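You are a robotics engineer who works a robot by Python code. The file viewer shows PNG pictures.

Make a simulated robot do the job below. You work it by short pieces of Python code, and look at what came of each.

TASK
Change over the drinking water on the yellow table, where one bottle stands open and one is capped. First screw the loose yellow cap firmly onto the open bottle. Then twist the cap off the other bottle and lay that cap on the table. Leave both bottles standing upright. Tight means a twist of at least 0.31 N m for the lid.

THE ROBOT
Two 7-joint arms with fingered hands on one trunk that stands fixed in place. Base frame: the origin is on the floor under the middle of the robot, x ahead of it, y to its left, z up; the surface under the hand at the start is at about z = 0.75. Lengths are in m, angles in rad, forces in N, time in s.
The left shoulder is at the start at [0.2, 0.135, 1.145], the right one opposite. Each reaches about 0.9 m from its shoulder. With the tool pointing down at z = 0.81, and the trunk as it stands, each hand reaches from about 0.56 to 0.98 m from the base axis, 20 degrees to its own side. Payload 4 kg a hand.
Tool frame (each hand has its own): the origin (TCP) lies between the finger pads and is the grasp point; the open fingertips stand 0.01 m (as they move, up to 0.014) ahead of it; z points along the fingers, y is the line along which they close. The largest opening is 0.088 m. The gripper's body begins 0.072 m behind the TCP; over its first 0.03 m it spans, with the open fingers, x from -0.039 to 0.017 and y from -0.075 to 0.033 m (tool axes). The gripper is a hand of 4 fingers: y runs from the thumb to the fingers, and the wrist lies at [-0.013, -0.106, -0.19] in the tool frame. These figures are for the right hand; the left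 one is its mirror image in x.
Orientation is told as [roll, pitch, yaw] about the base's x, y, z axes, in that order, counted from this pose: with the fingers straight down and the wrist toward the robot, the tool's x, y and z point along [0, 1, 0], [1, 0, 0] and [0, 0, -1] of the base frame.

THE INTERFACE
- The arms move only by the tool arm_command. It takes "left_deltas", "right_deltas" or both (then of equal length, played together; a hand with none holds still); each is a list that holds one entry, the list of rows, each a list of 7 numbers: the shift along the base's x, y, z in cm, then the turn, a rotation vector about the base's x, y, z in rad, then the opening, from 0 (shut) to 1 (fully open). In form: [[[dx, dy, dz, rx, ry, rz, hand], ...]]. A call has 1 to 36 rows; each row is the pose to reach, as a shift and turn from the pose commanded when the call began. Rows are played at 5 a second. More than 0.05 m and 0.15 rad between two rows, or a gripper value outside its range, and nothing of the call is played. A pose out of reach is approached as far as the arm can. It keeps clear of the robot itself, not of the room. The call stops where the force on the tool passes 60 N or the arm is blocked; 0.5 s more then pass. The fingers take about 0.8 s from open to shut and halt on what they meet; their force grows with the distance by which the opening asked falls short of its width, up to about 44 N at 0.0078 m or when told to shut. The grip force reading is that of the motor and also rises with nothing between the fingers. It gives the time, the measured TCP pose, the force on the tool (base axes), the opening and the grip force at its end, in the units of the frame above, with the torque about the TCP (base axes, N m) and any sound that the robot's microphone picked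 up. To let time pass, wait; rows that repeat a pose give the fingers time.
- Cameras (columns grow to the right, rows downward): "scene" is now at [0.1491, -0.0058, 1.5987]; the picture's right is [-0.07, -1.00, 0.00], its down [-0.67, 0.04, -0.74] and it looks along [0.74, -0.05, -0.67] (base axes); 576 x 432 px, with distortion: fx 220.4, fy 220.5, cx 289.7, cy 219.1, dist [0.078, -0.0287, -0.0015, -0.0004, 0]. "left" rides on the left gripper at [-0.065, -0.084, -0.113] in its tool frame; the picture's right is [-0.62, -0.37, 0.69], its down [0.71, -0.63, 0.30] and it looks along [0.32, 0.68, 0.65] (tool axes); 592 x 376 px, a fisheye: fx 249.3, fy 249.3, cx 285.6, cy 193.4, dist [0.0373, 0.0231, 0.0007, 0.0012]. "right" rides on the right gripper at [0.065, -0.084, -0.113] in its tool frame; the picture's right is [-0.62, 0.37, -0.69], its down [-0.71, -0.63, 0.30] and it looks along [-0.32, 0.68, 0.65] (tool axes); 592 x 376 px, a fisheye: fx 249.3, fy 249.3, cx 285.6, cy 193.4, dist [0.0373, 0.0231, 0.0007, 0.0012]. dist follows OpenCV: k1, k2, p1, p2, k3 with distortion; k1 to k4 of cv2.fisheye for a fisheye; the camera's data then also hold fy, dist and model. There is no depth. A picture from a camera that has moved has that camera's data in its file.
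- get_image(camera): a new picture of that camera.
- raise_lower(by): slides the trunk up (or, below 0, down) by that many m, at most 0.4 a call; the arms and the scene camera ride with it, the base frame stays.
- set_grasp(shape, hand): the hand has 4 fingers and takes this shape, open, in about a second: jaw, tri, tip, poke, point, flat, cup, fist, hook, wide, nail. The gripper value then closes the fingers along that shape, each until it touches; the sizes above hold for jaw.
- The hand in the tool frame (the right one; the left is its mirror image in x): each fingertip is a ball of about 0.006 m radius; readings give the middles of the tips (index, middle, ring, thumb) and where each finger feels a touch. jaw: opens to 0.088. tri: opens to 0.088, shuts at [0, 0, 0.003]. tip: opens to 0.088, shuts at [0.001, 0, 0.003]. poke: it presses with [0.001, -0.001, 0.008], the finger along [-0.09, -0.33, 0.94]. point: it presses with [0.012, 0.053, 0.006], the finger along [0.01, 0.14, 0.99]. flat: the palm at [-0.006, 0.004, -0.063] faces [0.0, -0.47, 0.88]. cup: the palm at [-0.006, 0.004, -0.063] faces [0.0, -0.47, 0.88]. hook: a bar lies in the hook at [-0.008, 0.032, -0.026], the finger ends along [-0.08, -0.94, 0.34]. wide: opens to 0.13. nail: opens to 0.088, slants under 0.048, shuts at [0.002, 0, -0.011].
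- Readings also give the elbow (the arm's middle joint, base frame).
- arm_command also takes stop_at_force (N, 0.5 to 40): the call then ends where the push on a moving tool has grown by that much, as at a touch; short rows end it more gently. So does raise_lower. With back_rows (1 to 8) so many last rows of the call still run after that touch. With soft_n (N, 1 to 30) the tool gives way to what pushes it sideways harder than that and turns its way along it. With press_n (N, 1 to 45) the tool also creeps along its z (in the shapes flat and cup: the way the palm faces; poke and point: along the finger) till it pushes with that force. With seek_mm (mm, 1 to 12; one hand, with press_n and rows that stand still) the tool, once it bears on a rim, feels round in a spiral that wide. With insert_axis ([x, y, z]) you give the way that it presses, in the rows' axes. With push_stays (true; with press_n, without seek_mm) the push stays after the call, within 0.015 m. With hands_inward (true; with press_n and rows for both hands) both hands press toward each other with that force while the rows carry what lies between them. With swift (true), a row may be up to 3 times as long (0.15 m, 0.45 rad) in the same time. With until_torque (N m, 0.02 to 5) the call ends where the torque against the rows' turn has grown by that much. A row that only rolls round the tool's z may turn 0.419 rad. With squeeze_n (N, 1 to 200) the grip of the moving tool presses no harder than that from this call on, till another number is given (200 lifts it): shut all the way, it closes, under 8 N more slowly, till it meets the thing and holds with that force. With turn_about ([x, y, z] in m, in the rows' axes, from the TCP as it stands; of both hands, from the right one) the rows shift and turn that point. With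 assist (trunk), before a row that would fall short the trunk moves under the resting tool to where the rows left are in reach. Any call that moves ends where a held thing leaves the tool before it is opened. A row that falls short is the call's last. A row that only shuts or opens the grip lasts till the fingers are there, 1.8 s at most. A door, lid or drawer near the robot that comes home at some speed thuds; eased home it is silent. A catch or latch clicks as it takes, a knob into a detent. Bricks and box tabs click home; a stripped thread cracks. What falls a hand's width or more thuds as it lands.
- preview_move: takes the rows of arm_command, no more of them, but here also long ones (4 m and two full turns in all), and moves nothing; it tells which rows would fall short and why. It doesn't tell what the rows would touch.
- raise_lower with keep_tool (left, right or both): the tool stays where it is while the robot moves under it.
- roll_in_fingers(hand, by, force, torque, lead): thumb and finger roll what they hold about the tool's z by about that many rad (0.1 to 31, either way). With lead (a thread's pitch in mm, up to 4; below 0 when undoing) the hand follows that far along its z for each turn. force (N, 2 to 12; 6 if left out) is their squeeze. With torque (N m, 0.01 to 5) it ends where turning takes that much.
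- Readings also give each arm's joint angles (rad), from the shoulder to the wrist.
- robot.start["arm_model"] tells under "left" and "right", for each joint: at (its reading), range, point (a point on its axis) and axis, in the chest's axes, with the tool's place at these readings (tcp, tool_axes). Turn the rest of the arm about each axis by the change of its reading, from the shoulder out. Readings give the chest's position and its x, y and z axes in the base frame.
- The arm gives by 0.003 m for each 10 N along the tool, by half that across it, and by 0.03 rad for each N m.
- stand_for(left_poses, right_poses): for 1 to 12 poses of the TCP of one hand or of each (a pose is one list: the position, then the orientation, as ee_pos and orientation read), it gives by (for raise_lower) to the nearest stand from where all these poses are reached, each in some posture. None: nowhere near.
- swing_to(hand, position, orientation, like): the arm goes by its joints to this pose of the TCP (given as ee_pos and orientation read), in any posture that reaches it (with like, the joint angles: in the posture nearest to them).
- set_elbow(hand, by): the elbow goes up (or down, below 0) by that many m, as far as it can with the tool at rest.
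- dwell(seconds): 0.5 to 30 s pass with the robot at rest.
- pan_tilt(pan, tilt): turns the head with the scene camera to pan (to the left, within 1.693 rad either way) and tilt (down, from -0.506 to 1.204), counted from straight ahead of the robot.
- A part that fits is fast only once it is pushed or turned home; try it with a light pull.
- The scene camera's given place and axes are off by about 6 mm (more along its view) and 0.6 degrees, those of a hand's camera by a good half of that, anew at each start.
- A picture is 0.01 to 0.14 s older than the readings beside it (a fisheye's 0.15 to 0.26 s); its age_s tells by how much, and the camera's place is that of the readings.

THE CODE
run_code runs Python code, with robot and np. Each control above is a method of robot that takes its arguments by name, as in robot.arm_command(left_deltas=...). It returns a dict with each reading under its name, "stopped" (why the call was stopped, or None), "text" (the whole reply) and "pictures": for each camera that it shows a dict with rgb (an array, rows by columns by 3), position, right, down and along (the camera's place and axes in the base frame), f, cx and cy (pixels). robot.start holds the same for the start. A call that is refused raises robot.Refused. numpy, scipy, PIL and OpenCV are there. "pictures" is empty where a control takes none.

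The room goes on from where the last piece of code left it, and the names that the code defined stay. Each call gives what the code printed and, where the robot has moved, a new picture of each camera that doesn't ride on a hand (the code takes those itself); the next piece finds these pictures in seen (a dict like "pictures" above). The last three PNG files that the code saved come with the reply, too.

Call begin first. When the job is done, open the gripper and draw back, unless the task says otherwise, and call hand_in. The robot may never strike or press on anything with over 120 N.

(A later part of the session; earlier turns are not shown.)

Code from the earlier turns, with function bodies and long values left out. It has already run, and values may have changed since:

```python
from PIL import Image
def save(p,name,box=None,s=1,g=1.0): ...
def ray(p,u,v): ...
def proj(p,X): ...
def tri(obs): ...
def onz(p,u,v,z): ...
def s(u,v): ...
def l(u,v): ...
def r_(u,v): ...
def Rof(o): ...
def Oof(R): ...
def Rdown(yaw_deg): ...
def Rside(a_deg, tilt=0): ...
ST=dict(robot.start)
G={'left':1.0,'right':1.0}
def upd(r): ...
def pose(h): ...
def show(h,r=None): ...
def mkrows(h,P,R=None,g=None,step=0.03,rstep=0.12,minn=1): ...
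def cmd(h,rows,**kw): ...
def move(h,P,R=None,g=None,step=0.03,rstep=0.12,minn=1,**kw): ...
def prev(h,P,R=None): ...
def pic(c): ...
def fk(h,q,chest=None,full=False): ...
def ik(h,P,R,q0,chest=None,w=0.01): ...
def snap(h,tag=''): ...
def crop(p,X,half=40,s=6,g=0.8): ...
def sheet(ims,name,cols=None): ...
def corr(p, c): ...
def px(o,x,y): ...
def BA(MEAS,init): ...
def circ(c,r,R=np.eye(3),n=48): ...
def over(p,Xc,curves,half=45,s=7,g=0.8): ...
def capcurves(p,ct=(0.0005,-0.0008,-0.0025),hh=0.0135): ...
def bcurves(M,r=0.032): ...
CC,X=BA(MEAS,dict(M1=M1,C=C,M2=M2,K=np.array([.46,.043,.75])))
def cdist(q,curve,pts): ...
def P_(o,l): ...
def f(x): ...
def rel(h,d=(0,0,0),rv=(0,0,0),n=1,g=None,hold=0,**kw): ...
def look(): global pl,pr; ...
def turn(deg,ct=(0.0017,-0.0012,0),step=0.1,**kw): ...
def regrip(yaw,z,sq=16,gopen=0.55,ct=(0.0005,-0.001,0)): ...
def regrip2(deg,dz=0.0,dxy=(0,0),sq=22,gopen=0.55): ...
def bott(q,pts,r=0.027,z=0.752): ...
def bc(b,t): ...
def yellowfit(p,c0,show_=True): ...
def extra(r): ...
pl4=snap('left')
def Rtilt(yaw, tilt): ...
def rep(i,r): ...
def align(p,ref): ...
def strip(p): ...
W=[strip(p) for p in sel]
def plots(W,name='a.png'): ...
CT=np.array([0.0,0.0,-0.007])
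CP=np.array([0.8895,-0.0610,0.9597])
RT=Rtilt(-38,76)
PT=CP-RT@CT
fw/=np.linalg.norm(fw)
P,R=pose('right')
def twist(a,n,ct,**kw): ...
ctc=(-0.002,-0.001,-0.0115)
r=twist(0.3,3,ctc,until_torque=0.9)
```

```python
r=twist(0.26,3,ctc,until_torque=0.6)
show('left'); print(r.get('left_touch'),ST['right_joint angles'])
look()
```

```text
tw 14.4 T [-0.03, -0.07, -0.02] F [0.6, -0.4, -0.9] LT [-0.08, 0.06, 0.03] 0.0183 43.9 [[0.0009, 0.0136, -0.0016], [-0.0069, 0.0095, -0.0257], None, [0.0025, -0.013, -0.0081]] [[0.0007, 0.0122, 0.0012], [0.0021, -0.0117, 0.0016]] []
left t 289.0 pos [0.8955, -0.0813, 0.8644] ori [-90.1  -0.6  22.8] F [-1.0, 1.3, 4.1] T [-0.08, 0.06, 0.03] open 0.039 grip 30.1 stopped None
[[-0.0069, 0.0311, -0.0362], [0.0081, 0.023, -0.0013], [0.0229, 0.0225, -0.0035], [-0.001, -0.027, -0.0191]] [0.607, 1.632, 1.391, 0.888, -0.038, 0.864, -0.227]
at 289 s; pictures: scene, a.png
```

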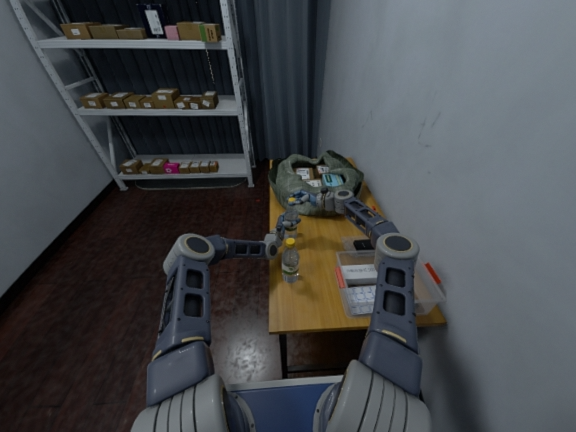

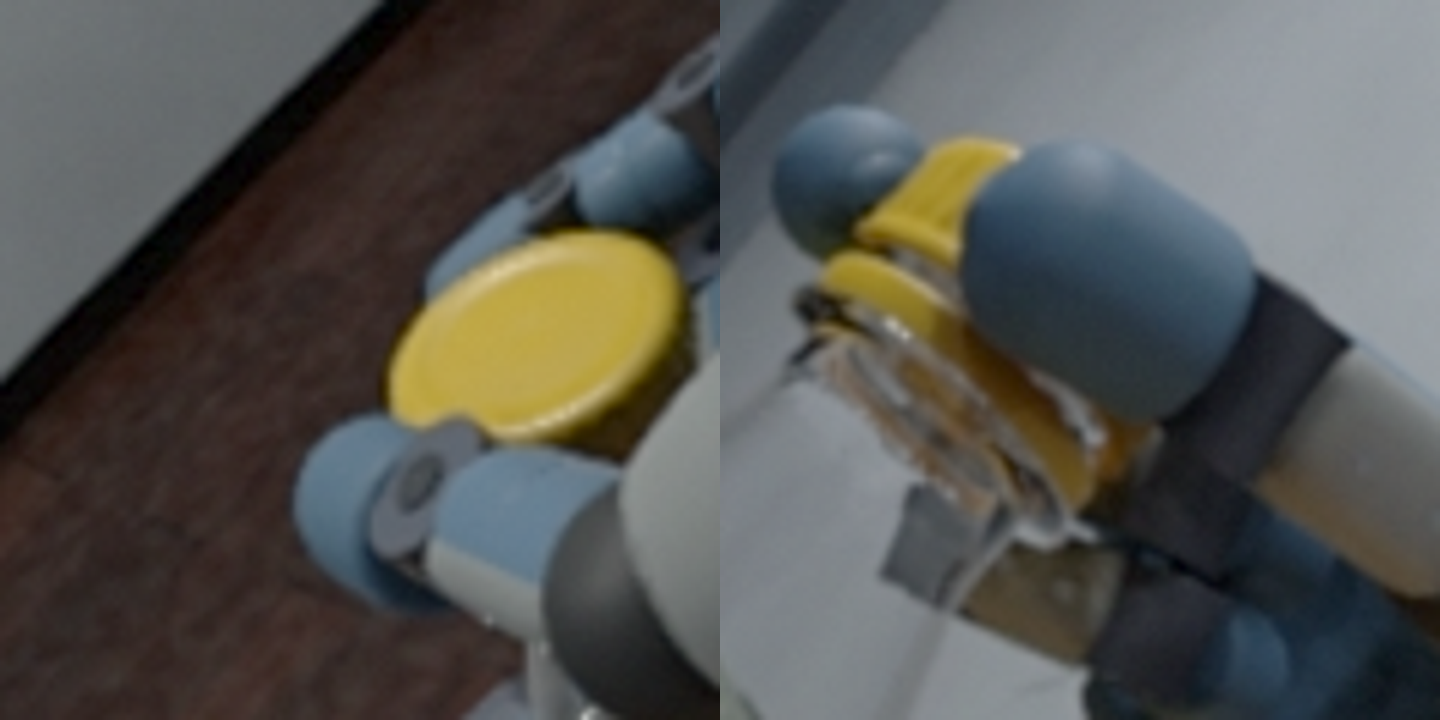

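```python
r=rel('right',g=0.0,n=2,squeeze_n=10)
P,R=pose('right')
r=rel('right',-R[:,2]*0.004,g=0.6,n=3,hold=1); print(r.get('right_touch'))
r=rel('right',-R[:,2]*0.04,n=4); show('left')
pn=snap('left'); W.append(strip(pn)); plots([W[0],W[-1]],'c.png')
sheet([Image.fromarray(np.clip(w*1.4,0,255).astype(np.uint8)) for w in(W[0],W[-1])],'b.png')
rel('right',(0,0,0.05),n=3)
move('right',[0.888,-0.065,1.025],Rdown(10),rstep=0.1)
r=upd(robot.set_grasp(shape='tri',hand='right')); G['right']=1.0
VS=[]
for y in(35,-30):
    move('right',[0.889,-0.061,0.999],Rdown(y),g=0.58); 
    VS.append(snap('right'))
print(ST['right_joint angles'],ST['right_elbow'])
M2=np.array([0.889,-0.061,0.967])
sheet([yellowfit(p,M2) for p in VS],'a.png')
for p in VS: print(crop(corr(p,CC['right']),M2,40,8)[1])
```

```text
right t 290.5 pos [0.8884, -0.0512, 0.9601] ori [75.9  0.1 14.4] F [-0.4, -1.0, 2.4] T [-0.05, 0.02, 0.0] open 0.0189 grip 10.2 stopped None
right t 291.8 pos [0.8875, -0.0545, 0.9603] ori [75.7 -0.1 14.4] F [-0.1, -0.5, 0.9] T [0.0, 0.04, -0.01] open 0.052 grip 0.1 stopped None
[None, [-0.0059, 0.0026, -0.0206], None, None]
right t 293.1 pos [0.8978, -0.0926, 0.9687] ori [75.7 -0.1 14.5] F [-0.7, 0.0, 0.8] T [0.01, -0.01, 0.01] open 0.0526 grip 0.0 stopped None
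left t 293.1 pos [0.8954, -0.0834, 0.8662] ori [-90.1  -0.7  22.6] F [-0.9, -0.2, 4.6] T [-0.02, -0.02, -0.02] open 0.039 grip 30.1 stopped None
0 gap px 4.625
1 gap px 4.875
right t 294.2 pos [0.8975, -0.0927, 1.0184] ori [75.7 -0.1 14.5] F [0.5, -0.8, 0.1] T [0.0, -0.01, 0.01] open 0.0526 grip 0.0 stopped None
right t 297.4 pos [0.8867, -0.0648, 1.0257] ori [0.2 0.3 9.9] F [1.5, -0.2, -0.8] T [0.01, 0.0, -0.02] open 0.0526 grip 0.0 stopped None
right t 299.8 pos [0.8899, -0.0613, 0.9991] ori [-0.1  0.1 35. ] F [-0.3, -0.2, -0.8] T [-0.02, 0.02, -0.02] open 0.0515 grip 0.1 stopped None
right t 302.3 pos [0.8894, -0.061, 0.9993] ori [  0.1  -0.2 -30.2] F [0.9, 0.1, 0.5] T [0.03, 0.03, -0.01] open 0.0515 grip 0.1 stopped None
[-0.154, 0.843, 0.079, 1.157, -0.723, 0.75, 1.162] [0.4906, -0.0864, 1.2889]
(202, 205, 8)
(202, 208, 8)
at 302 s; pictures: scene, c.png, b.png, a.png
```

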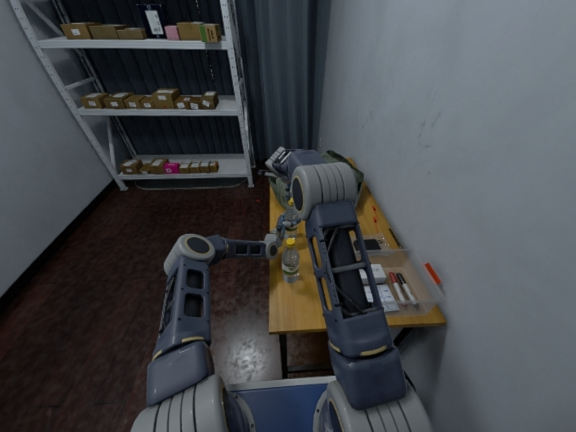

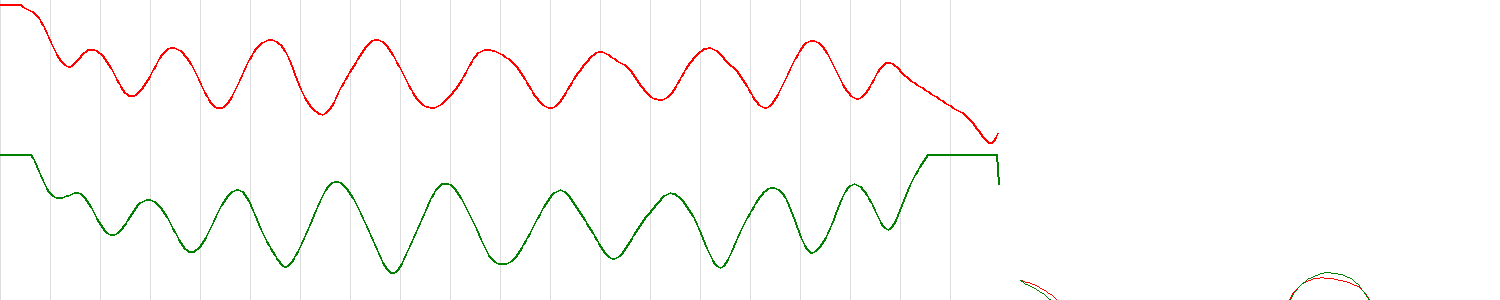

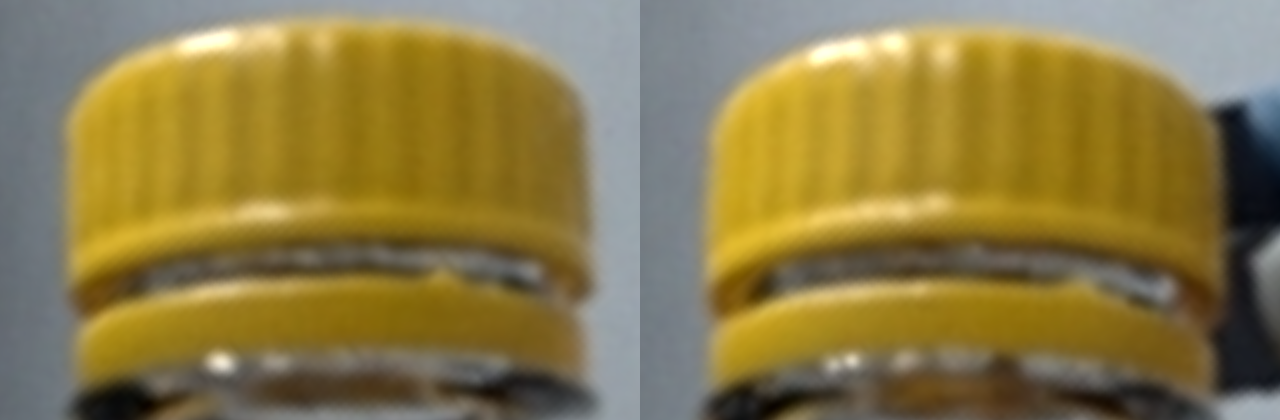

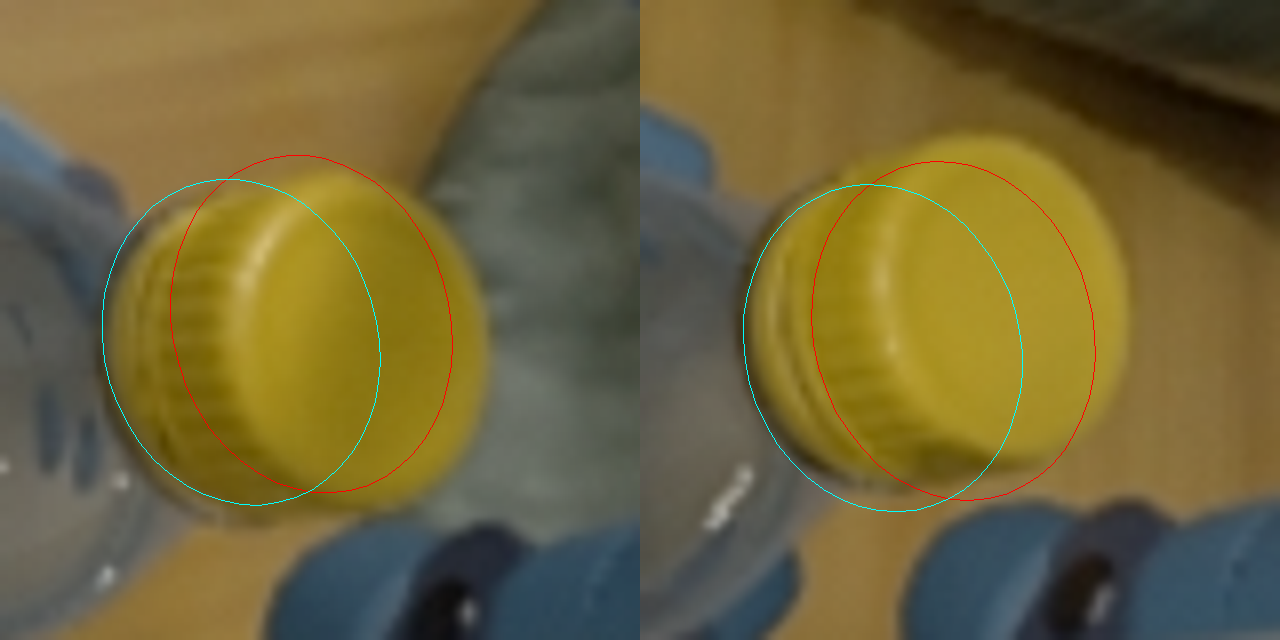

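```python
ob=[(VS[0],px((202,205,8),354,340)),(VS[1],px((202,208,8),358,298))]
M2,e=tri([(corr(p,CC['right']),*uv) for p,uv in ob]); print(M2,e)
P,R=pose('right')
r=rel('right',np.r_[M2[:2],0.9635]-P,n=8,hold=1); print(r.get('right_touch'))
r=rel('right',g=0.38,n=1)
r=rel('right',g=0.0,n=4,squeeze_n=10); rep('sq',r); print(r.get('right_mean force'),r.get('left_mean force'))
def unscrew(deg,rise,ct=(0.0005,0,0),**kw):
    P,R=pose('right'); a=np.radians(deg); n=int(np.ceil(abs(a)/0.11))
    r=rel('right',(0,0,rise),(0,0,a),n=n,turn_about=[float(v) for v in R@np.array(ct)],**kw); rep('un',r); print(ST['left_contact_force']); return r
r=unscrew(80,0.0007,until_torque=0.25)
LBOX=(340,30,470,160)
look()
```

```text
[ 0.89175457 -0.06357654  0.96718283] [0.0004, 0.0004]
right t 304.1 pos [0.8919, -0.0636, 0.9643] ori [  0.   -0.3 -30. ] F [-0.7, 0.1, 0.8] T [0.01, -0.02, 0.01] open 0.0515 grip 0.0 stopped None
None
right t 305.4 pos [0.8919, -0.0635, 0.9645] ori [  0.   -0.3 -30. ] F [1.5, -0.2, 0.1] T [0.01, 0.0, 0.02] open 0.0336 grip 0.0 stopped None
right t 307.0 pos [0.8919, -0.0632, 0.9644] ori [  0.1  -0.2 -30.1] F [-0.9, 0.8, 0.9] T [0.01, -0.01, 0.01] open 0.0251 grip 9.8 stopped None
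sq -30.1 T [0.01, -0.01, 0.01] F [-0.9, 0.8, 0.9] LT [-0.03, 0.01, -0.02] 0.0251 9.8 [[0.0058, 0.0144, 0.0021], [-0.0053, 0.0141, 0.0028], None, [-0.0008, -0.0165, 0.0029]] [[0.0074, 0.0177, 0.0032], [0.0003, -0.02, 0.0023]] []
[-0.51, 0.24, 0.2] [0.63, -0.35, 3.64]
right t 310.1 pos [0.8923, -0.063, 0.9644] ori [ 0.2 -0.1 49.9] F [0.1, 1.1, 0.7] T [0.04, -0.07, -0.04] open 0.0227 grip 10.6 stopped None
un 49.9 T [0.04, -0.07, -0.04] F [0.1, 1.1, 0.7] LT [-0.12, 0.06, 0.02] 0.0227 10.6 [[0.0058, 0.0147, 0.0035], [-0.0058, 0.0143, 0.003], None, [0.0007, -0.0162, 0.0029]] [[0.0074, 0.0177, 0.0032], [-0.0007, -0.0199, 0.0031]] []
[1.0, -0.6, 2.9]
at 310 s; pictures: scene, a.png
```

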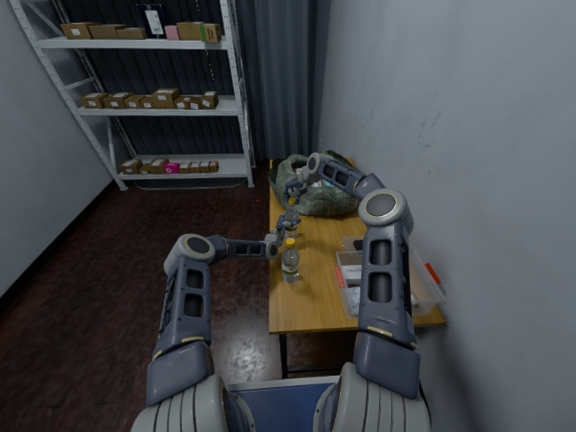

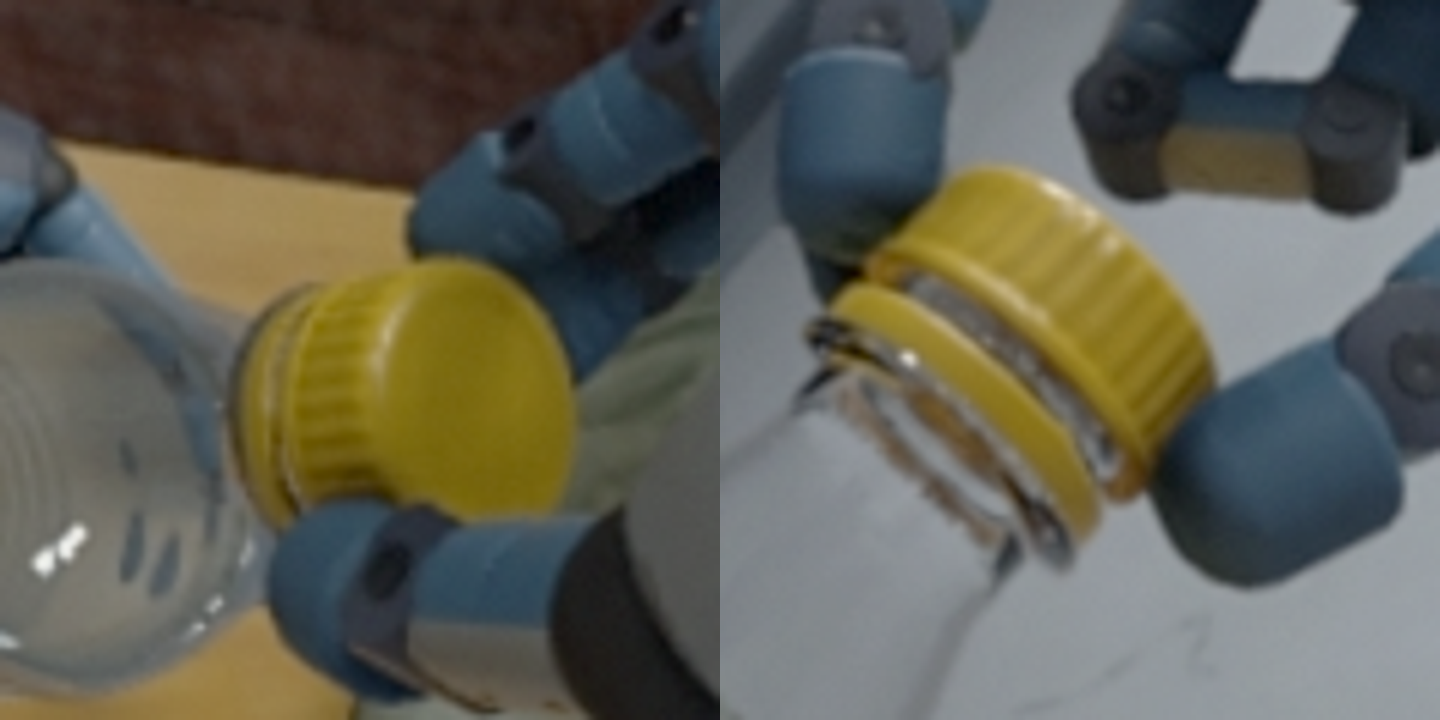

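```python
def back(deg=-80,dz=0.0,sq=10):
    rel('right',g=0.52,n=1,hold=1)
    a=np.radians(deg); n=int(np.ceil(abs(a)/0.14))
    rel('right',(0,0,dz),(0,0,a),n=n,hold=1)
    rel('right',g=0.38,n=1)
    r=rel('right',g=0.0,n=4,squeeze_n=sq); rep('sq',r); print(r.get('right_mean force'),r.get('left_mean force'))
for k in range(2):
    back(-80,0.0002)
    r=unscrew(80,0.0008,until_torque=0.25)
    if r['stopped']: break
look()
```

```text
right t 311.4 pos [0.8924, -0.063, 0.9642] ori [ 0.2 -0.1 49.9] F [-0.3, 0.3, -0.5] T [-0.01, -0.02, -0.03] open 0.0454 grip 0.0 stopped None
right t 313.8 pos [0.8925, -0.0627, 0.9646] ori [  0.1  -0.3 -30.1] F [-0.4, 0.1, -0.1] T [0.0, 0.01, 0.02] open 0.0454 grip 0.0 stopped None
right t 315.1 pos [0.8915, -0.0621, 0.9644] ori [  0.2  -0.3 -29.9] F [-0.7, -0.2, -0.5] T [-0.02, -0.02, 0.0] open 0.0331 grip 0.1 stopped None
right t 316.8 pos [0.8914, -0.0621, 0.9641] ori [  0.2  -0.3 -29.9] F [0.5, 0.0, -0.1] T [0.0, 0.01, 0.0] open 0.0249 grip 6.7 stopped None
sq -29.9 T [0.0, 0.01, 0.0] F [0.5, 0.0, -0.1] LT [-0.05, -0.04, 0.01] 0.0249 6.7 [[0.0059, 0.012, 0.0034], [-0.0052, 0.0127, 0.0041], None, [-0.0002, -0.0171, 0.0029]] [[0.0083, 0.0156, 0.0032], [-0.0002, -0.0226, 0.002]] []
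[0.12, -0.27, 0.22] [-0.38, 0.06, 3.54]
right t 319.9 pos [0.893, -0.0622, 0.9655] ori [ 0.1 -0.6 49.8] F [0.1, 2.5, 1.2] T [0.07, -0.05, -0.04] open 0.0246 grip 7.0 stopped None
un 49.8 T [0.07, -0.05, -0.04] F [0.1, 2.5, 1.2] LT [-0.03, 0.02, 0.03] 0.0246 7.0 [[0.0062, 0.0125, 0.0043], [-0.0051, 0.013, 0.0031], None, [-0.0007, -0.0163, 0.0027]] [[0.0065, 0.016, 0.0042], [-0.0002, -0.0226, 0.002]] []
[0.6, -1.9, 3.6]
right t 321.3 pos [0.8932, -0.0626, 0.9653] ori [ 0.2 -0.5 50.2] F [-0.3, -0.2, -0.3] T [-0.02, 0.0, 0.02] open 0.0458 grip 0.1 stopped None
right t 323.7 pos [0.8931, -0.0621, 0.9658] ori [  0.2  -0.1 -30.4] F [-0.5, -0.8, 0.6] T [-0.01, 0.01, 0.0] open 0.0458 grip 0.1 stopped None
right t 324.8 pos [0.8928, -0.0619, 0.9658] ori [  0.1  -0.1 -30.1] F [-0.2, 0.1, 0.0] T [-0.04, -0.02, 0.03] open 0.0344 grip 0.1 stopped None
right t 326.3 pos [0.8928, -0.062, 0.9658] ori [  0.1  -0.1 -30.1] F [-0.2, 0.3, -1.0] T [0.02, -0.02, 0.02] open 0.0236 grip 10.4 stopped None
sq -30.1 T [0.02, -0.02, 0.02] F [-0.2, 0.3, -1.0] LT [-0.04, 0.04, 0.01] 0.0236 10.4 [[0.0057, 0.0121, 0.0039], [-0.0055, 0.0136, 0.0037], None, [0.0, -0.0168, 0.0035]] [[0.0079, 0.0163, 0.0035], [-0.0002, -0.0209, 0.0034]] []
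[-0.19, 0.32, -0.11] [0.52, -0.41, 3.21]
right t 329.3 pos [0.8936, -0.0628, 0.9663] ori [ 0.3 -0.2 50. ] F [-1.9, 0.8, 0.8] T [0.03, 0.01, -0.01] open 0.0248 grip 9.8 stopped None
un 50.0 T [0.03, 0.01, -0.01] F [-1.9, 0.8, 0.8] LT [-0.01, -0.04, -0.03] 0.0248 9.8 [[0.0065, 0.0127, 0.0039], [-0.0045, 0.0139, 0.0031], None, [0.0005, -0.0175, 0.0011]] [[0.0079, 0.0163, 0.0035], [0.0, -0.0209, 0.0015]] []
[1.2, -1.5, 3.3]
at 329 s; pictures: scene, a.png
```

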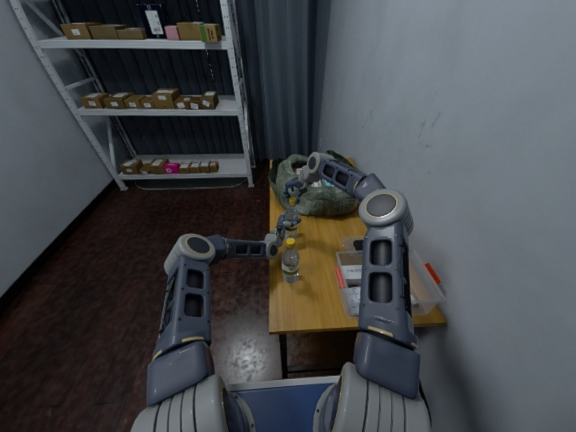

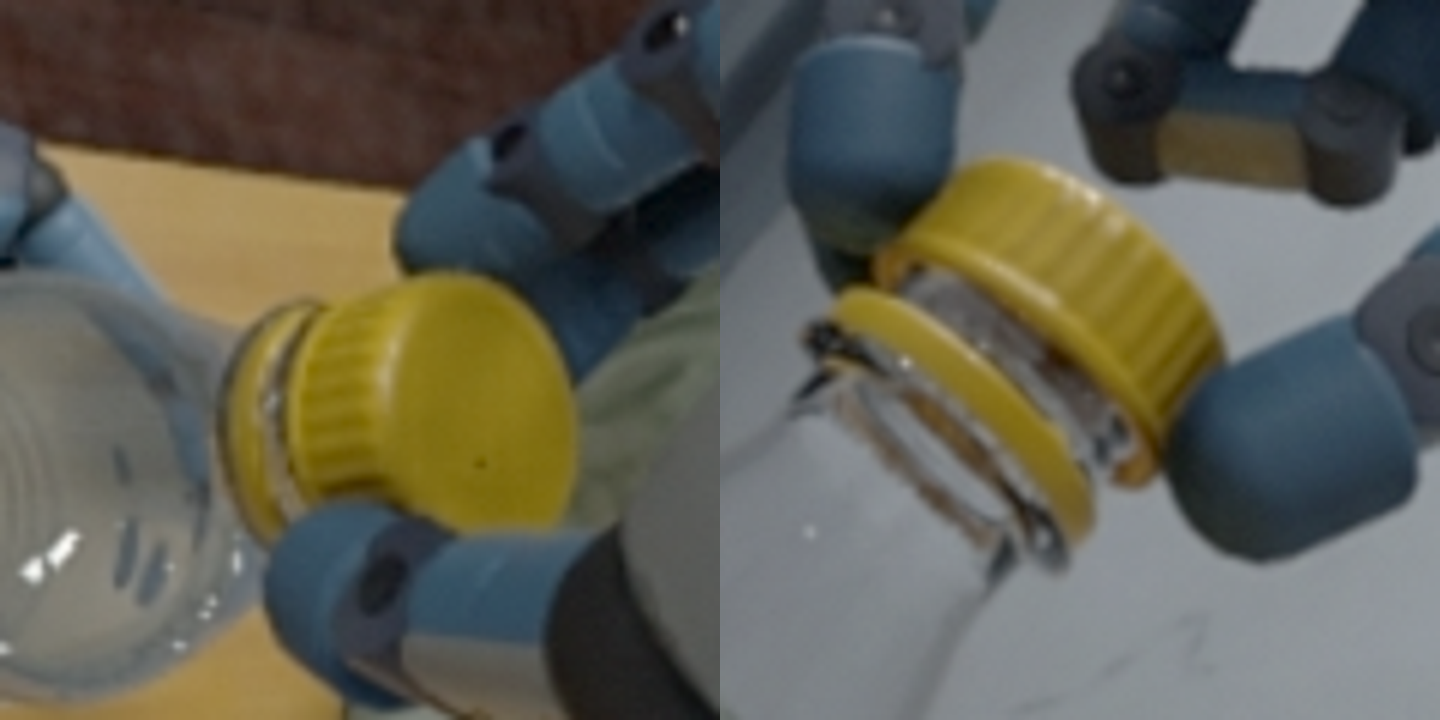

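```python
rel('right',(-0.001,0,0),n=1)
back(-80,0.0,sq=12)
r=unscrew(80,0.0009,until_torque=0.25)
r=rel('right',(0,0,0.004),n=4,hold=2,stop_at_force=2.5); print(r.get('right_mean force'),r.get('left_mean force'),r.get('right_touch'))
look()
```

```text
right t 329.9 pos [0.8928, -0.0637, 0.967] ori [ 0.3 -0.2 49.9] F [0.0, 1.7, 0.7] T [0.01, 0.03, -0.01] open 0.0248 grip 9.5 stopped None
right t 331.3 pos [0.8924, -0.0635, 0.9663] ori [ 0.3 -0.2 49.9] F [0.1, 0.5, -0.7] T [-0.02, 0.03, -0.01] open 0.0462 grip 0.2 stopped None
right t 333.7 pos [0.892, -0.0641, 0.9689] ori [  0.2  -0.3 -30.2] F [-0.2, 0.7, 0.0] T [0.02, 0.03, -0.03] open 0.0462 grip 0.1 stopped None
right t 334.8 pos [0.8922, -0.0621, 0.9668] ori [  0.2  -0.3 -30.1] F [0.2, 0.1, 0.1] T [0.01, 0.0, 0.0] open 0.0333 grip 0.0 stopped None
right t 336.5 pos [0.8921, -0.0621, 0.9669] ori [  0.2  -0.3 -30.1] F [-0.5, 1.2, 0.7] T [0.01, 0.0, -0.01] open 0.0252 grip 12.2 stopped None
sq -30.1 T [0.01, 0.0, -0.01] F [-0.5, 1.2, 0.7] LT [-0.07, 0.03, 0.0] 0.0252 12.2 [[0.0063, 0.0137, 0.0033], [-0.0055, 0.0153, 0.0014], None, [0.0, -0.0151, 0.0031]] [[0.0072, 0.0167, 0.0032], [0.0, -0.019, 0.0021]] []
[-0.57, 0.24, 0.15] [1.0, -0.65, 3.71]
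right t 339.5 pos [0.8921, -0.0645, 0.9685] ori [ 0.1 -0.1 50. ] F [-1.2, 0.8, 0.9] T [0.0, 0.02, 0.02] open 0.0251 grip 12.1 stopped None
un 50.0 T [0.0, 0.02, 0.02] F [-1.2, 0.8, 0.9] LT [-0.03, 0.04, -0.03] 0.0251 12.1 [[0.0059, 0.0139, 0.0029], [-0.006, 0.0145, 0.0023], None, [0.0, -0.0151, 0.0029]] [[0.0088, 0.0188, 0.0035], [0.0017, -0.0191, 0.0028]] []
[2.0, -1.3, 3.8]
right t 340.8 pos [0.892, -0.0638, 0.9709] ori [ 0.   0.1 49.8] F [0.1, 0.0, -1.0] T [0.02, -0.01, -0.02] open 0.0251 grip 12.1 stopped None
[-1.19, 0.03, -0.4] [1.76, -1.32, 3.05] [[0.0061, 0.0139, 0.0029], [-0.005, 0.0151, 0.0019], None, [-0.0001, -0.0152, 0.0022]]
at 341 s; pictures: scene, a.png
```

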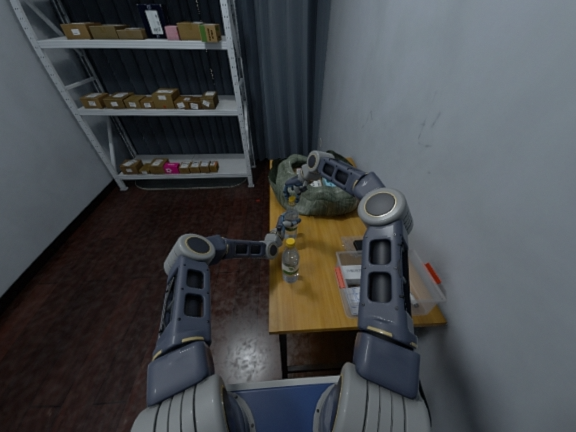

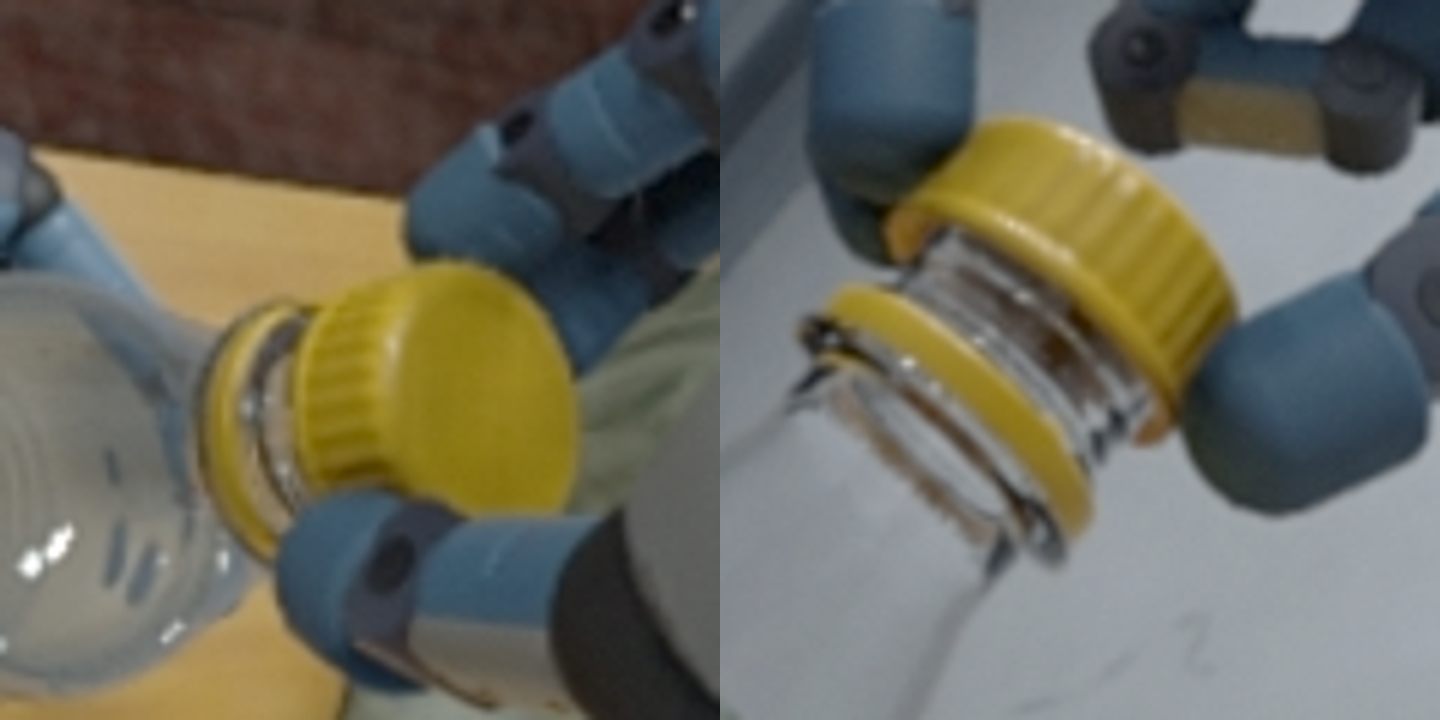

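```python
r=rel('right',(0,0,0.008),n=4,stop_at_force=3)
r=rel('right',(0,0,0.06),n=5); print(r.get('right_touch'),extra(r))
r=rel('left',n=3,squeeze_n=12); print(r.get('left_mean force'))
r=rel('left',n=3,squeeze_n=4); print(r.get('left_mean force'),r.get('left_touch'))
pl=snap('left'); pr=snap('right')
sheet([Image.fromarray(p['rgb']).crop((150,0,500,376)).resize((612,658),Image.BICUBIC) for p in(pl4,pl)],'b.png')
save(pr,'a.png',(100,130,340,340),4,0.8)
```

```text
right t 342.0 pos [0.8944, -0.0632, 0.9781] ori [ 0.   0.1 49.8] F [-0.3, -0.1, -0.5] T [0.02, 0.0, -0.01] open 0.025 grip 12.2 stopped None
right t 343.5 pos [0.8926, -0.0631, 1.04] ori [ 0.   0.  49.8] F [0.3, -0.3, -0.4] T [0.0, 0.01, 0.02] open 0.0257 grip 12.1 stopped None
[[0.0048, 0.0148, 0.0027], [-0.006, 0.0162, 0.002], None, [0.0009, -0.0155, 0.0023]] []
left t 344.6 pos [0.8953, -0.0824, 0.865] ori [-90.2  -0.7  22.7] F [-0.3, -0.1, 3.8] T [0.01, -0.03, -0.02] open 0.0419 grip 12.8 stopped None
[-0.29, -0.08, 3.26]
left t 345.6 pos [0.896, -0.0816, 0.8648] ori [-89.9  -0.7  22.6] F [-0.5, 0.7, 2.1] T [0.03, -0.03, 0.01] open 0.0442 grip 4.5 stopped None
[-0.21, 0.7, 2.69] [[-0.008, 0.0313, -0.0357], None, [0.0232, 0.0235, -0.0026], [-0.0011, -0.0275, -0.0192]]
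at 346 s; pictures: scene, b.png, a.png
```

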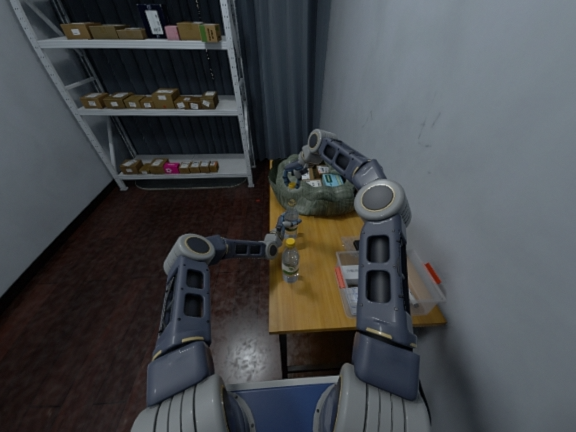

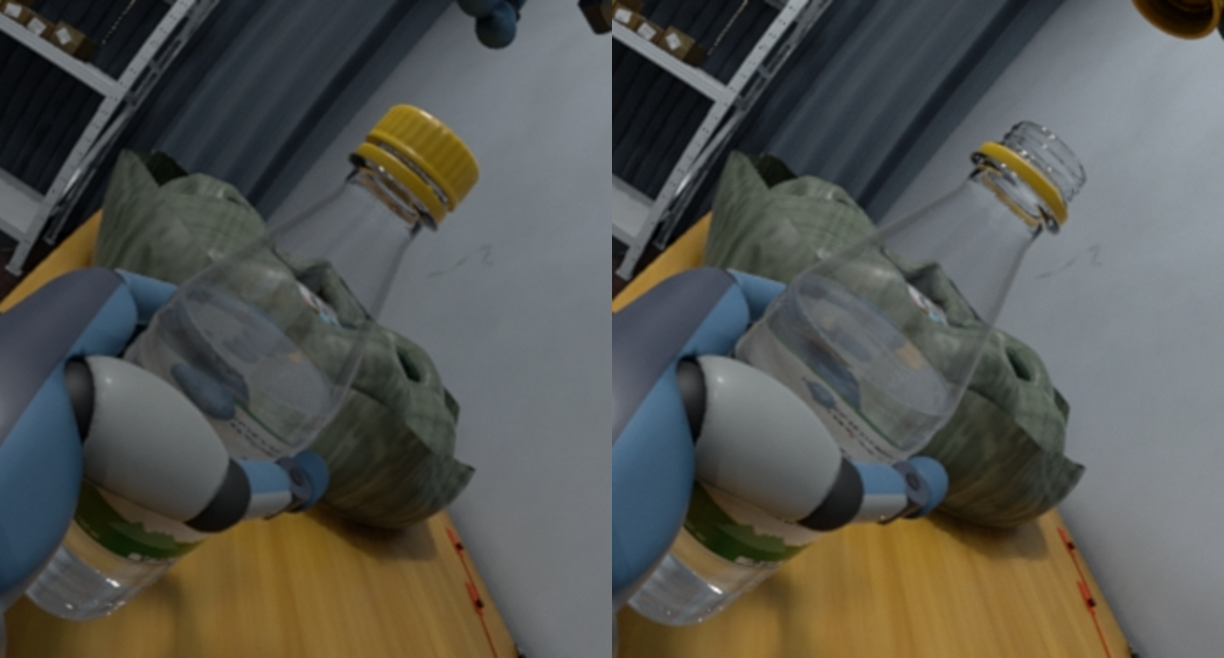

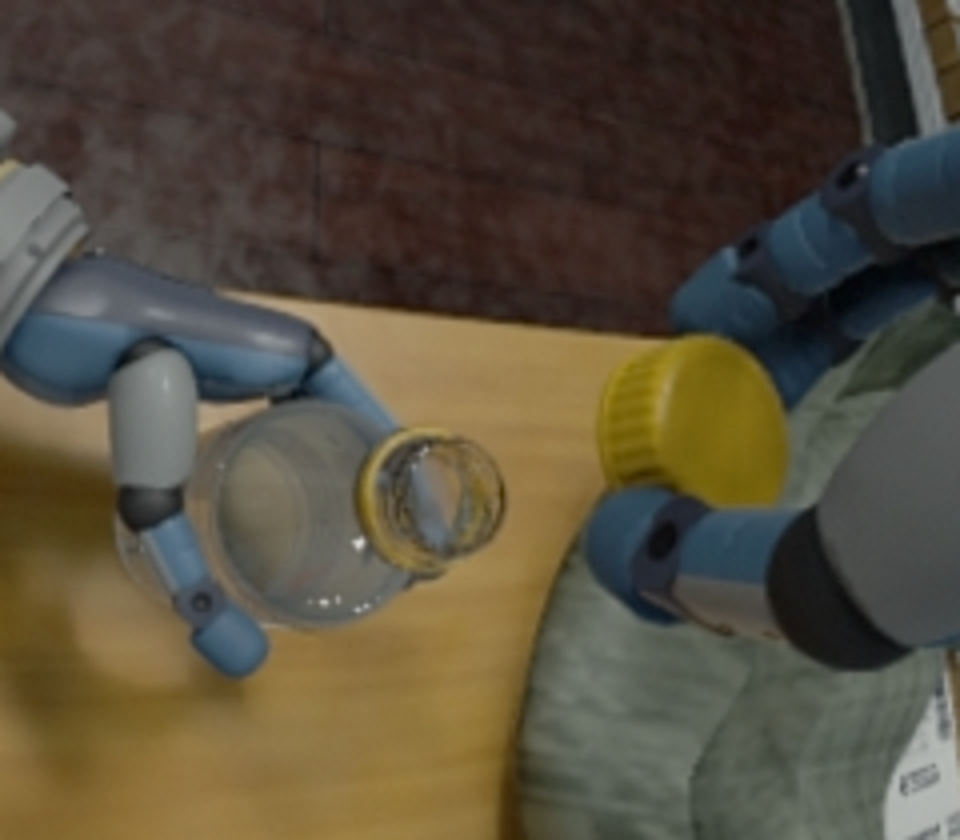

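```python
rel('left',n=2,squeeze_n=3)
rows=[[0,0,0,0,0,0,g] for g in(0.52,0.6,0.7,0.8,0.9,1.0,1.0)]
r=cmd('left',rows); show('left'); print(r.get('left_touch'),extra(r))
pla=snap('left')
P,R=pose('left'); fw=R[:,2].copy(); fw[2]=0
r=rel('left',-fw*0.02,n=6); print(r.get('left_touch'))
r=rel('left',n=2,squeeze_n=20)
r=rel('left',-fw*0.12,n=8); print(r.get('left_touch'),extra(r))
plb=snap('left')
sheet([Image.fromarray(p['rgb']).crop((150,0,592,376)).resize((774,658),Image.BICUBIC) for p in(pla,plb)],'b.png')
```

```text
left t 346.5 pos [0.8959, -0.0816, 0.8649] ori [-89.9  -0.7  22.6] F [0.1, 0.8, 2.3] T [0.04, 0.0, 0.03] open 0.0475 grip 2.6 stopped None
left t 353.2 pos [0.8959, -0.0818, 0.8644] ori [-90.   -0.6  22.6] F [-0.8, 1.6, -0.9] T [0.03, 0.02, -0.05] open 0.0781 grip 0.1 stopped None
[[-0.0069, 0.0299, -0.0322], None, None, [-0.003, -0.0295, -0.0389]] []
left t 355.6 pos [0.8876, -0.0653, 0.8633] ori [-90.   -0.6  22.6] F [0.8, -0.2, 0.0] T [0.01, -0.01, 0.0] open 0.0795 grip 0.0 stopped None
[[-0.0063, 0.0309, -0.0189], None, None, None]
left t 356.5 pos [0.8877, -0.0649, 0.8637] ori [-90.   -0.6  22.6] F [1.1, 0.2, -1.3] T [-0.01, 0.03, -0.02] open 0.0794 grip 0.1 stopped None
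left t 358.9 pos [0.8418, 0.0451, 0.8629] ori [-90.   -0.6  22.6] F [0.6, -0.4, 0.0] T [-0.02, -0.03, 0.0] open 0.0822 grip 0.0 stopped None
None []
at 359 s; pictures: scene, b.png
```

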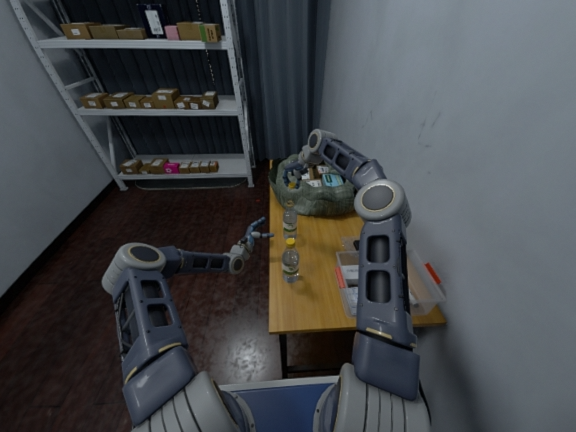

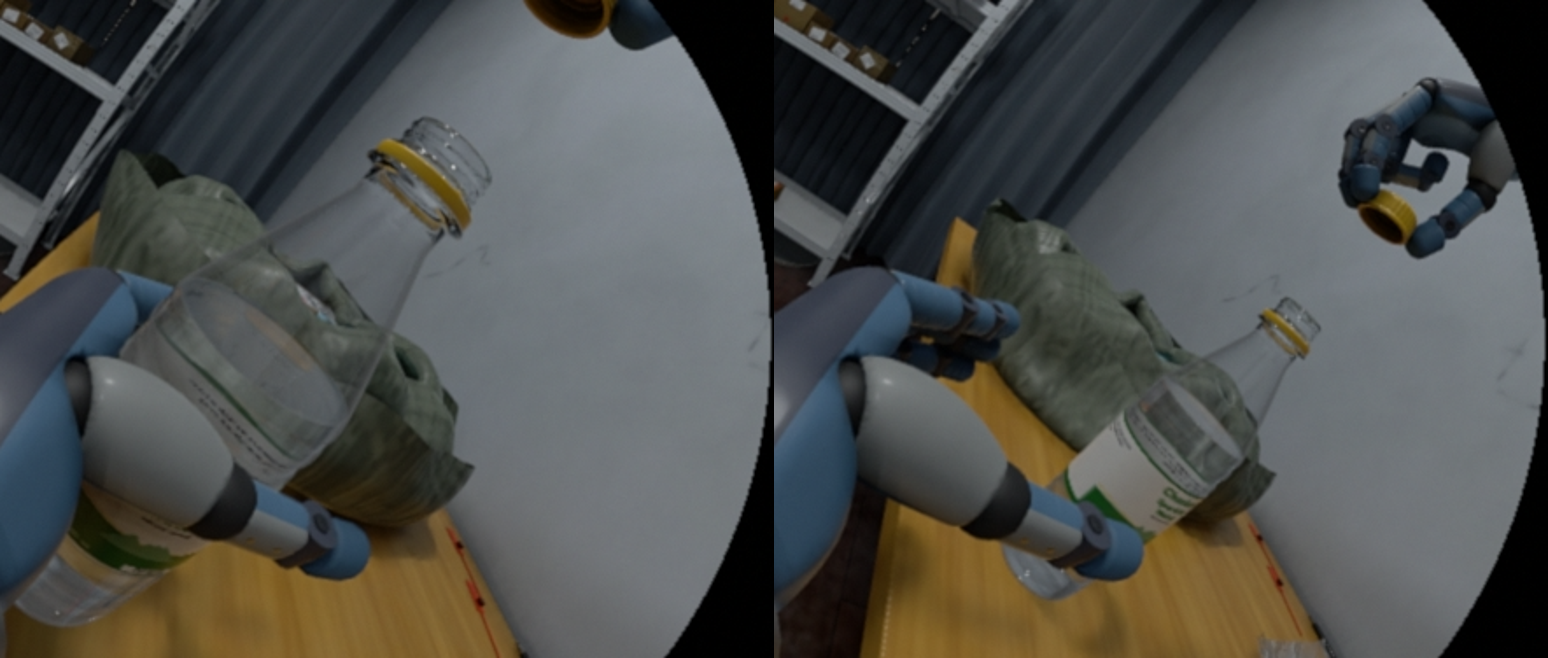

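```python
move('left',[0.80,0.16,0.88],step=0.025)
move('left',[0.66,0.22,0.92],step=0.025)
r=upd(robot.raise_lower(by=0.07)); show('right'); show('left')
move('right',[0.76,-0.07,1.09],Rdown(60),step=0.025)
D=np.array([0.555,-0.045])
move('right',[D[0],D[1],1.04],Rdown(75),step=0.025); print(ST['right_joint angles'],ST['right_elbow'])
prev('right',[D[0],D[1],0.76],Rdown(75))
r=move('right',[D[0],D[1],0.90],Rdown(75),step=0.02); print(ST['right_joint angles'],ST['right_elbow'],r.get('right_touch'))
pr=snap('right'); save(pr,'a.png',None,2,0.8)
```

```text
left t 360.2 pos [0.7995, 0.1605, 0.8816] ori [-90.   -0.6  22.6] F [-0.1, -0.3, -0.6] T [-0.02, -0.04, 0.02] open 0.0822 grip 0.1 stopped None
left t 362.0 pos [0.6602, 0.223, 0.9194] ori [-89.9  -0.6  22.6] F [0.5, -0.4, -0.6] T [-0.02, 0.03, -0.01] open 0.0822 grip 0.1 stopped None
right t 363.4 pos [0.8922, -0.0625, 1.1087] ori [ 0.   0.1 49.8] F [0.2, -0.5, -0.2] T [-0.02, -0.02, 0.03] open 0.0249 grip 12.4 stopped None
left t 363.4 pos [0.66, 0.2197, 0.9885] ori [-90.   -0.6  22.6] F [-0.9, 0.2, 0.1] T [0.01, -0.03, 0.0] open 0.0822 grip 0.1 stopped None
right t 365.1 pos [0.7603, -0.0701, 1.0906] ori [-0.2 -0.2 60.2] F [0.0, 0.3, -0.1] T [0.03, 0.04, 0.0] open 0.0256 grip 12.4 stopped None
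right t 367.2 pos [0.5552, -0.0454, 1.0404] ori [ 0.1 -0.2 74.9] F [-1.2, -0.3, 0.0] T [0.04, -0.01, 0.0] open 0.0252 grip 12.4 stopped None
[1.127, 0.867, 1.44, 2.297, -0.616, 0.461, -0.672] [0.3527, -0.3734, 1.3754]
every row is in reach
right fingertips at the last pose, as now bent (base frame): [[0.553, -0.025, 0.757], [0.566, -0.029, 0.758], [0.574, -0.054, 0.815], [0.549, -0.063, 0.757]]
right t 369.2 pos [0.5538, -0.0443, 0.8976] ori [ 0.3 -0.2 74.9] F [-1.0, 0.6, 0.1] T [0.01, -0.04, 0.0] open 0.0251 grip 12.0 stopped None
[0.799, 0.97, 0.892, 2.314, -0.834, 0.065, -0.677] [0.4375, -0.341, 1.3297] [[0.0061, 0.0137, 0.0029], [-0.0065, 0.015, 0.0019], None, [-0.0011, -0.0148, 0.0015]]
at 369 s; pictures: scene, a.png
```

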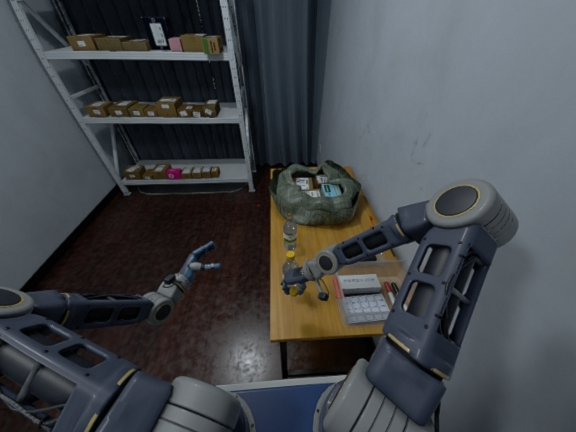

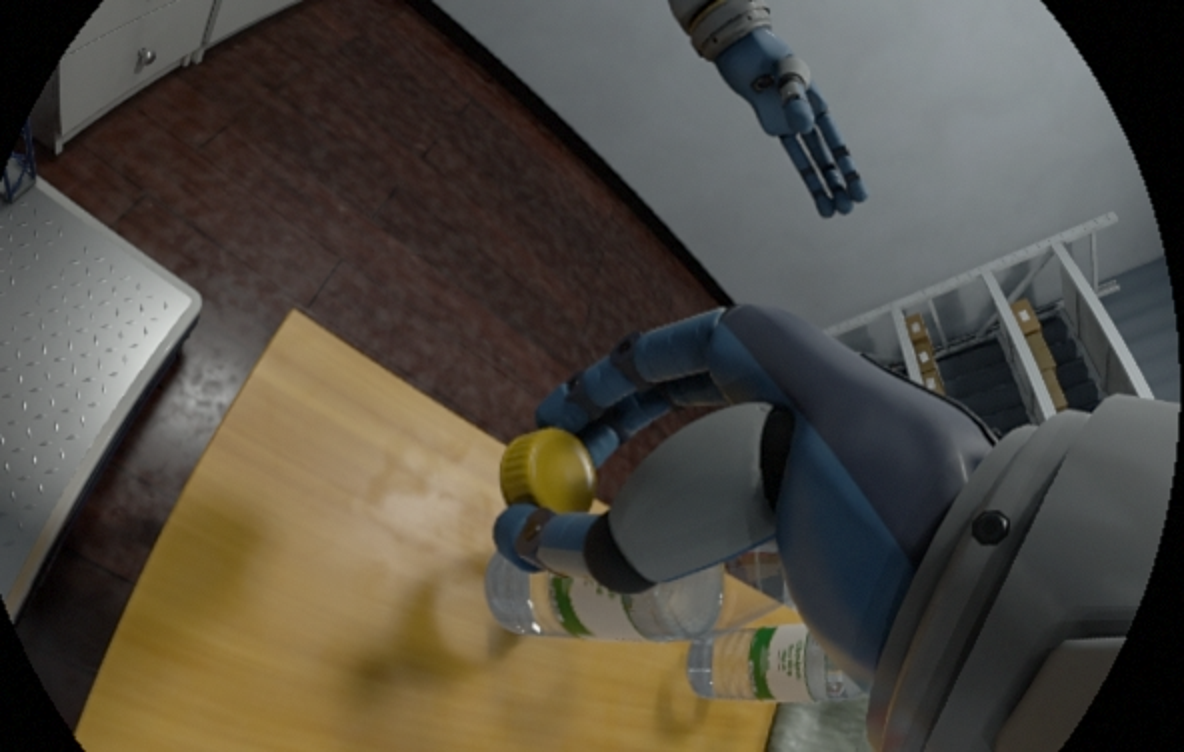

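```python
move('right',[D[0],D[1],0.772],Rdown(75),step=0.015)
r=rel('right',(0,0,-0.018),n=12,stop_at_force=2.5); print(r.get('right_touch'),extra(r))
r=rel('right',(0,0,0.0003),g=0.4,n=1,hold=1); print(r.get('right_touch'),extra(r))
r=rel('right',g=0.58,n=2); print(r.get('right_touch'),extra(r))
r=rel('right',(0,0,0.03),n=5); print(extra(r))
pr=snap('right'); save(pr,'a.png',(140,140,340,330),4,0.8)
```

```text
right t 371.4 pos [0.5552, -0.0442, 0.7746] ori [ 0.1  0.1 75.2] F [-0.1, 0.6, 0.4] T [0.01, -0.01, 0.02] open 0.0253 grip 11.9 stopped None
right t 374.3 pos [0.5553, -0.0446, 0.7596] ori [ 0.1  0.1 75.2] F [0.3, -0.1, 0.6] T [0.03, -0.05, -0.01] open 0.0253 grip 11.9 stopped stopped in row 12 (right hand): the force on the tool changed by as much as was asked; the commanded pose now lies on the row's line, as far along as the tool got
[[0.0046, 0.0152, 0.0028], [-0.0062, 0.0146, 0.002], None, [-0.0005, -0.0142, 0.0019]] ["stopped in row 12 (right hand): the force on the tool changed by as much as was asked; the commanded pose now lies on the row's line, as far along as the tool got"]
right t 375.4 pos [0.5553, -0.0446, 0.7597] ori [ 0.1  0.1 75.2] F [0.0, -0.6, -0.4] T [-0.02, 0.01, 0.01] open 0.034 grip 0.1 stopped None
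[None, None, None, [0.0034, -0.0267, 0.0105]] []
right t 376.4 pos [0.5553, -0.0446, 0.7596] ori [ 0.1  0.1 75.2] F [0.3, -0.1, -1.4] T [0.01, -0.01, -0.02] open 0.0489 grip 0.0 stopped None
None []
right t 377.7 pos [0.555, -0.0451, 0.7892] ori [ 0.1  0.1 75.2] F [-1.2, -0.4, 0.2] T [-0.03, -0.03, -0.01] open 0.0489 grip 0.0 stopped None
[]
at 378 s; pictures: scene, a.png
```

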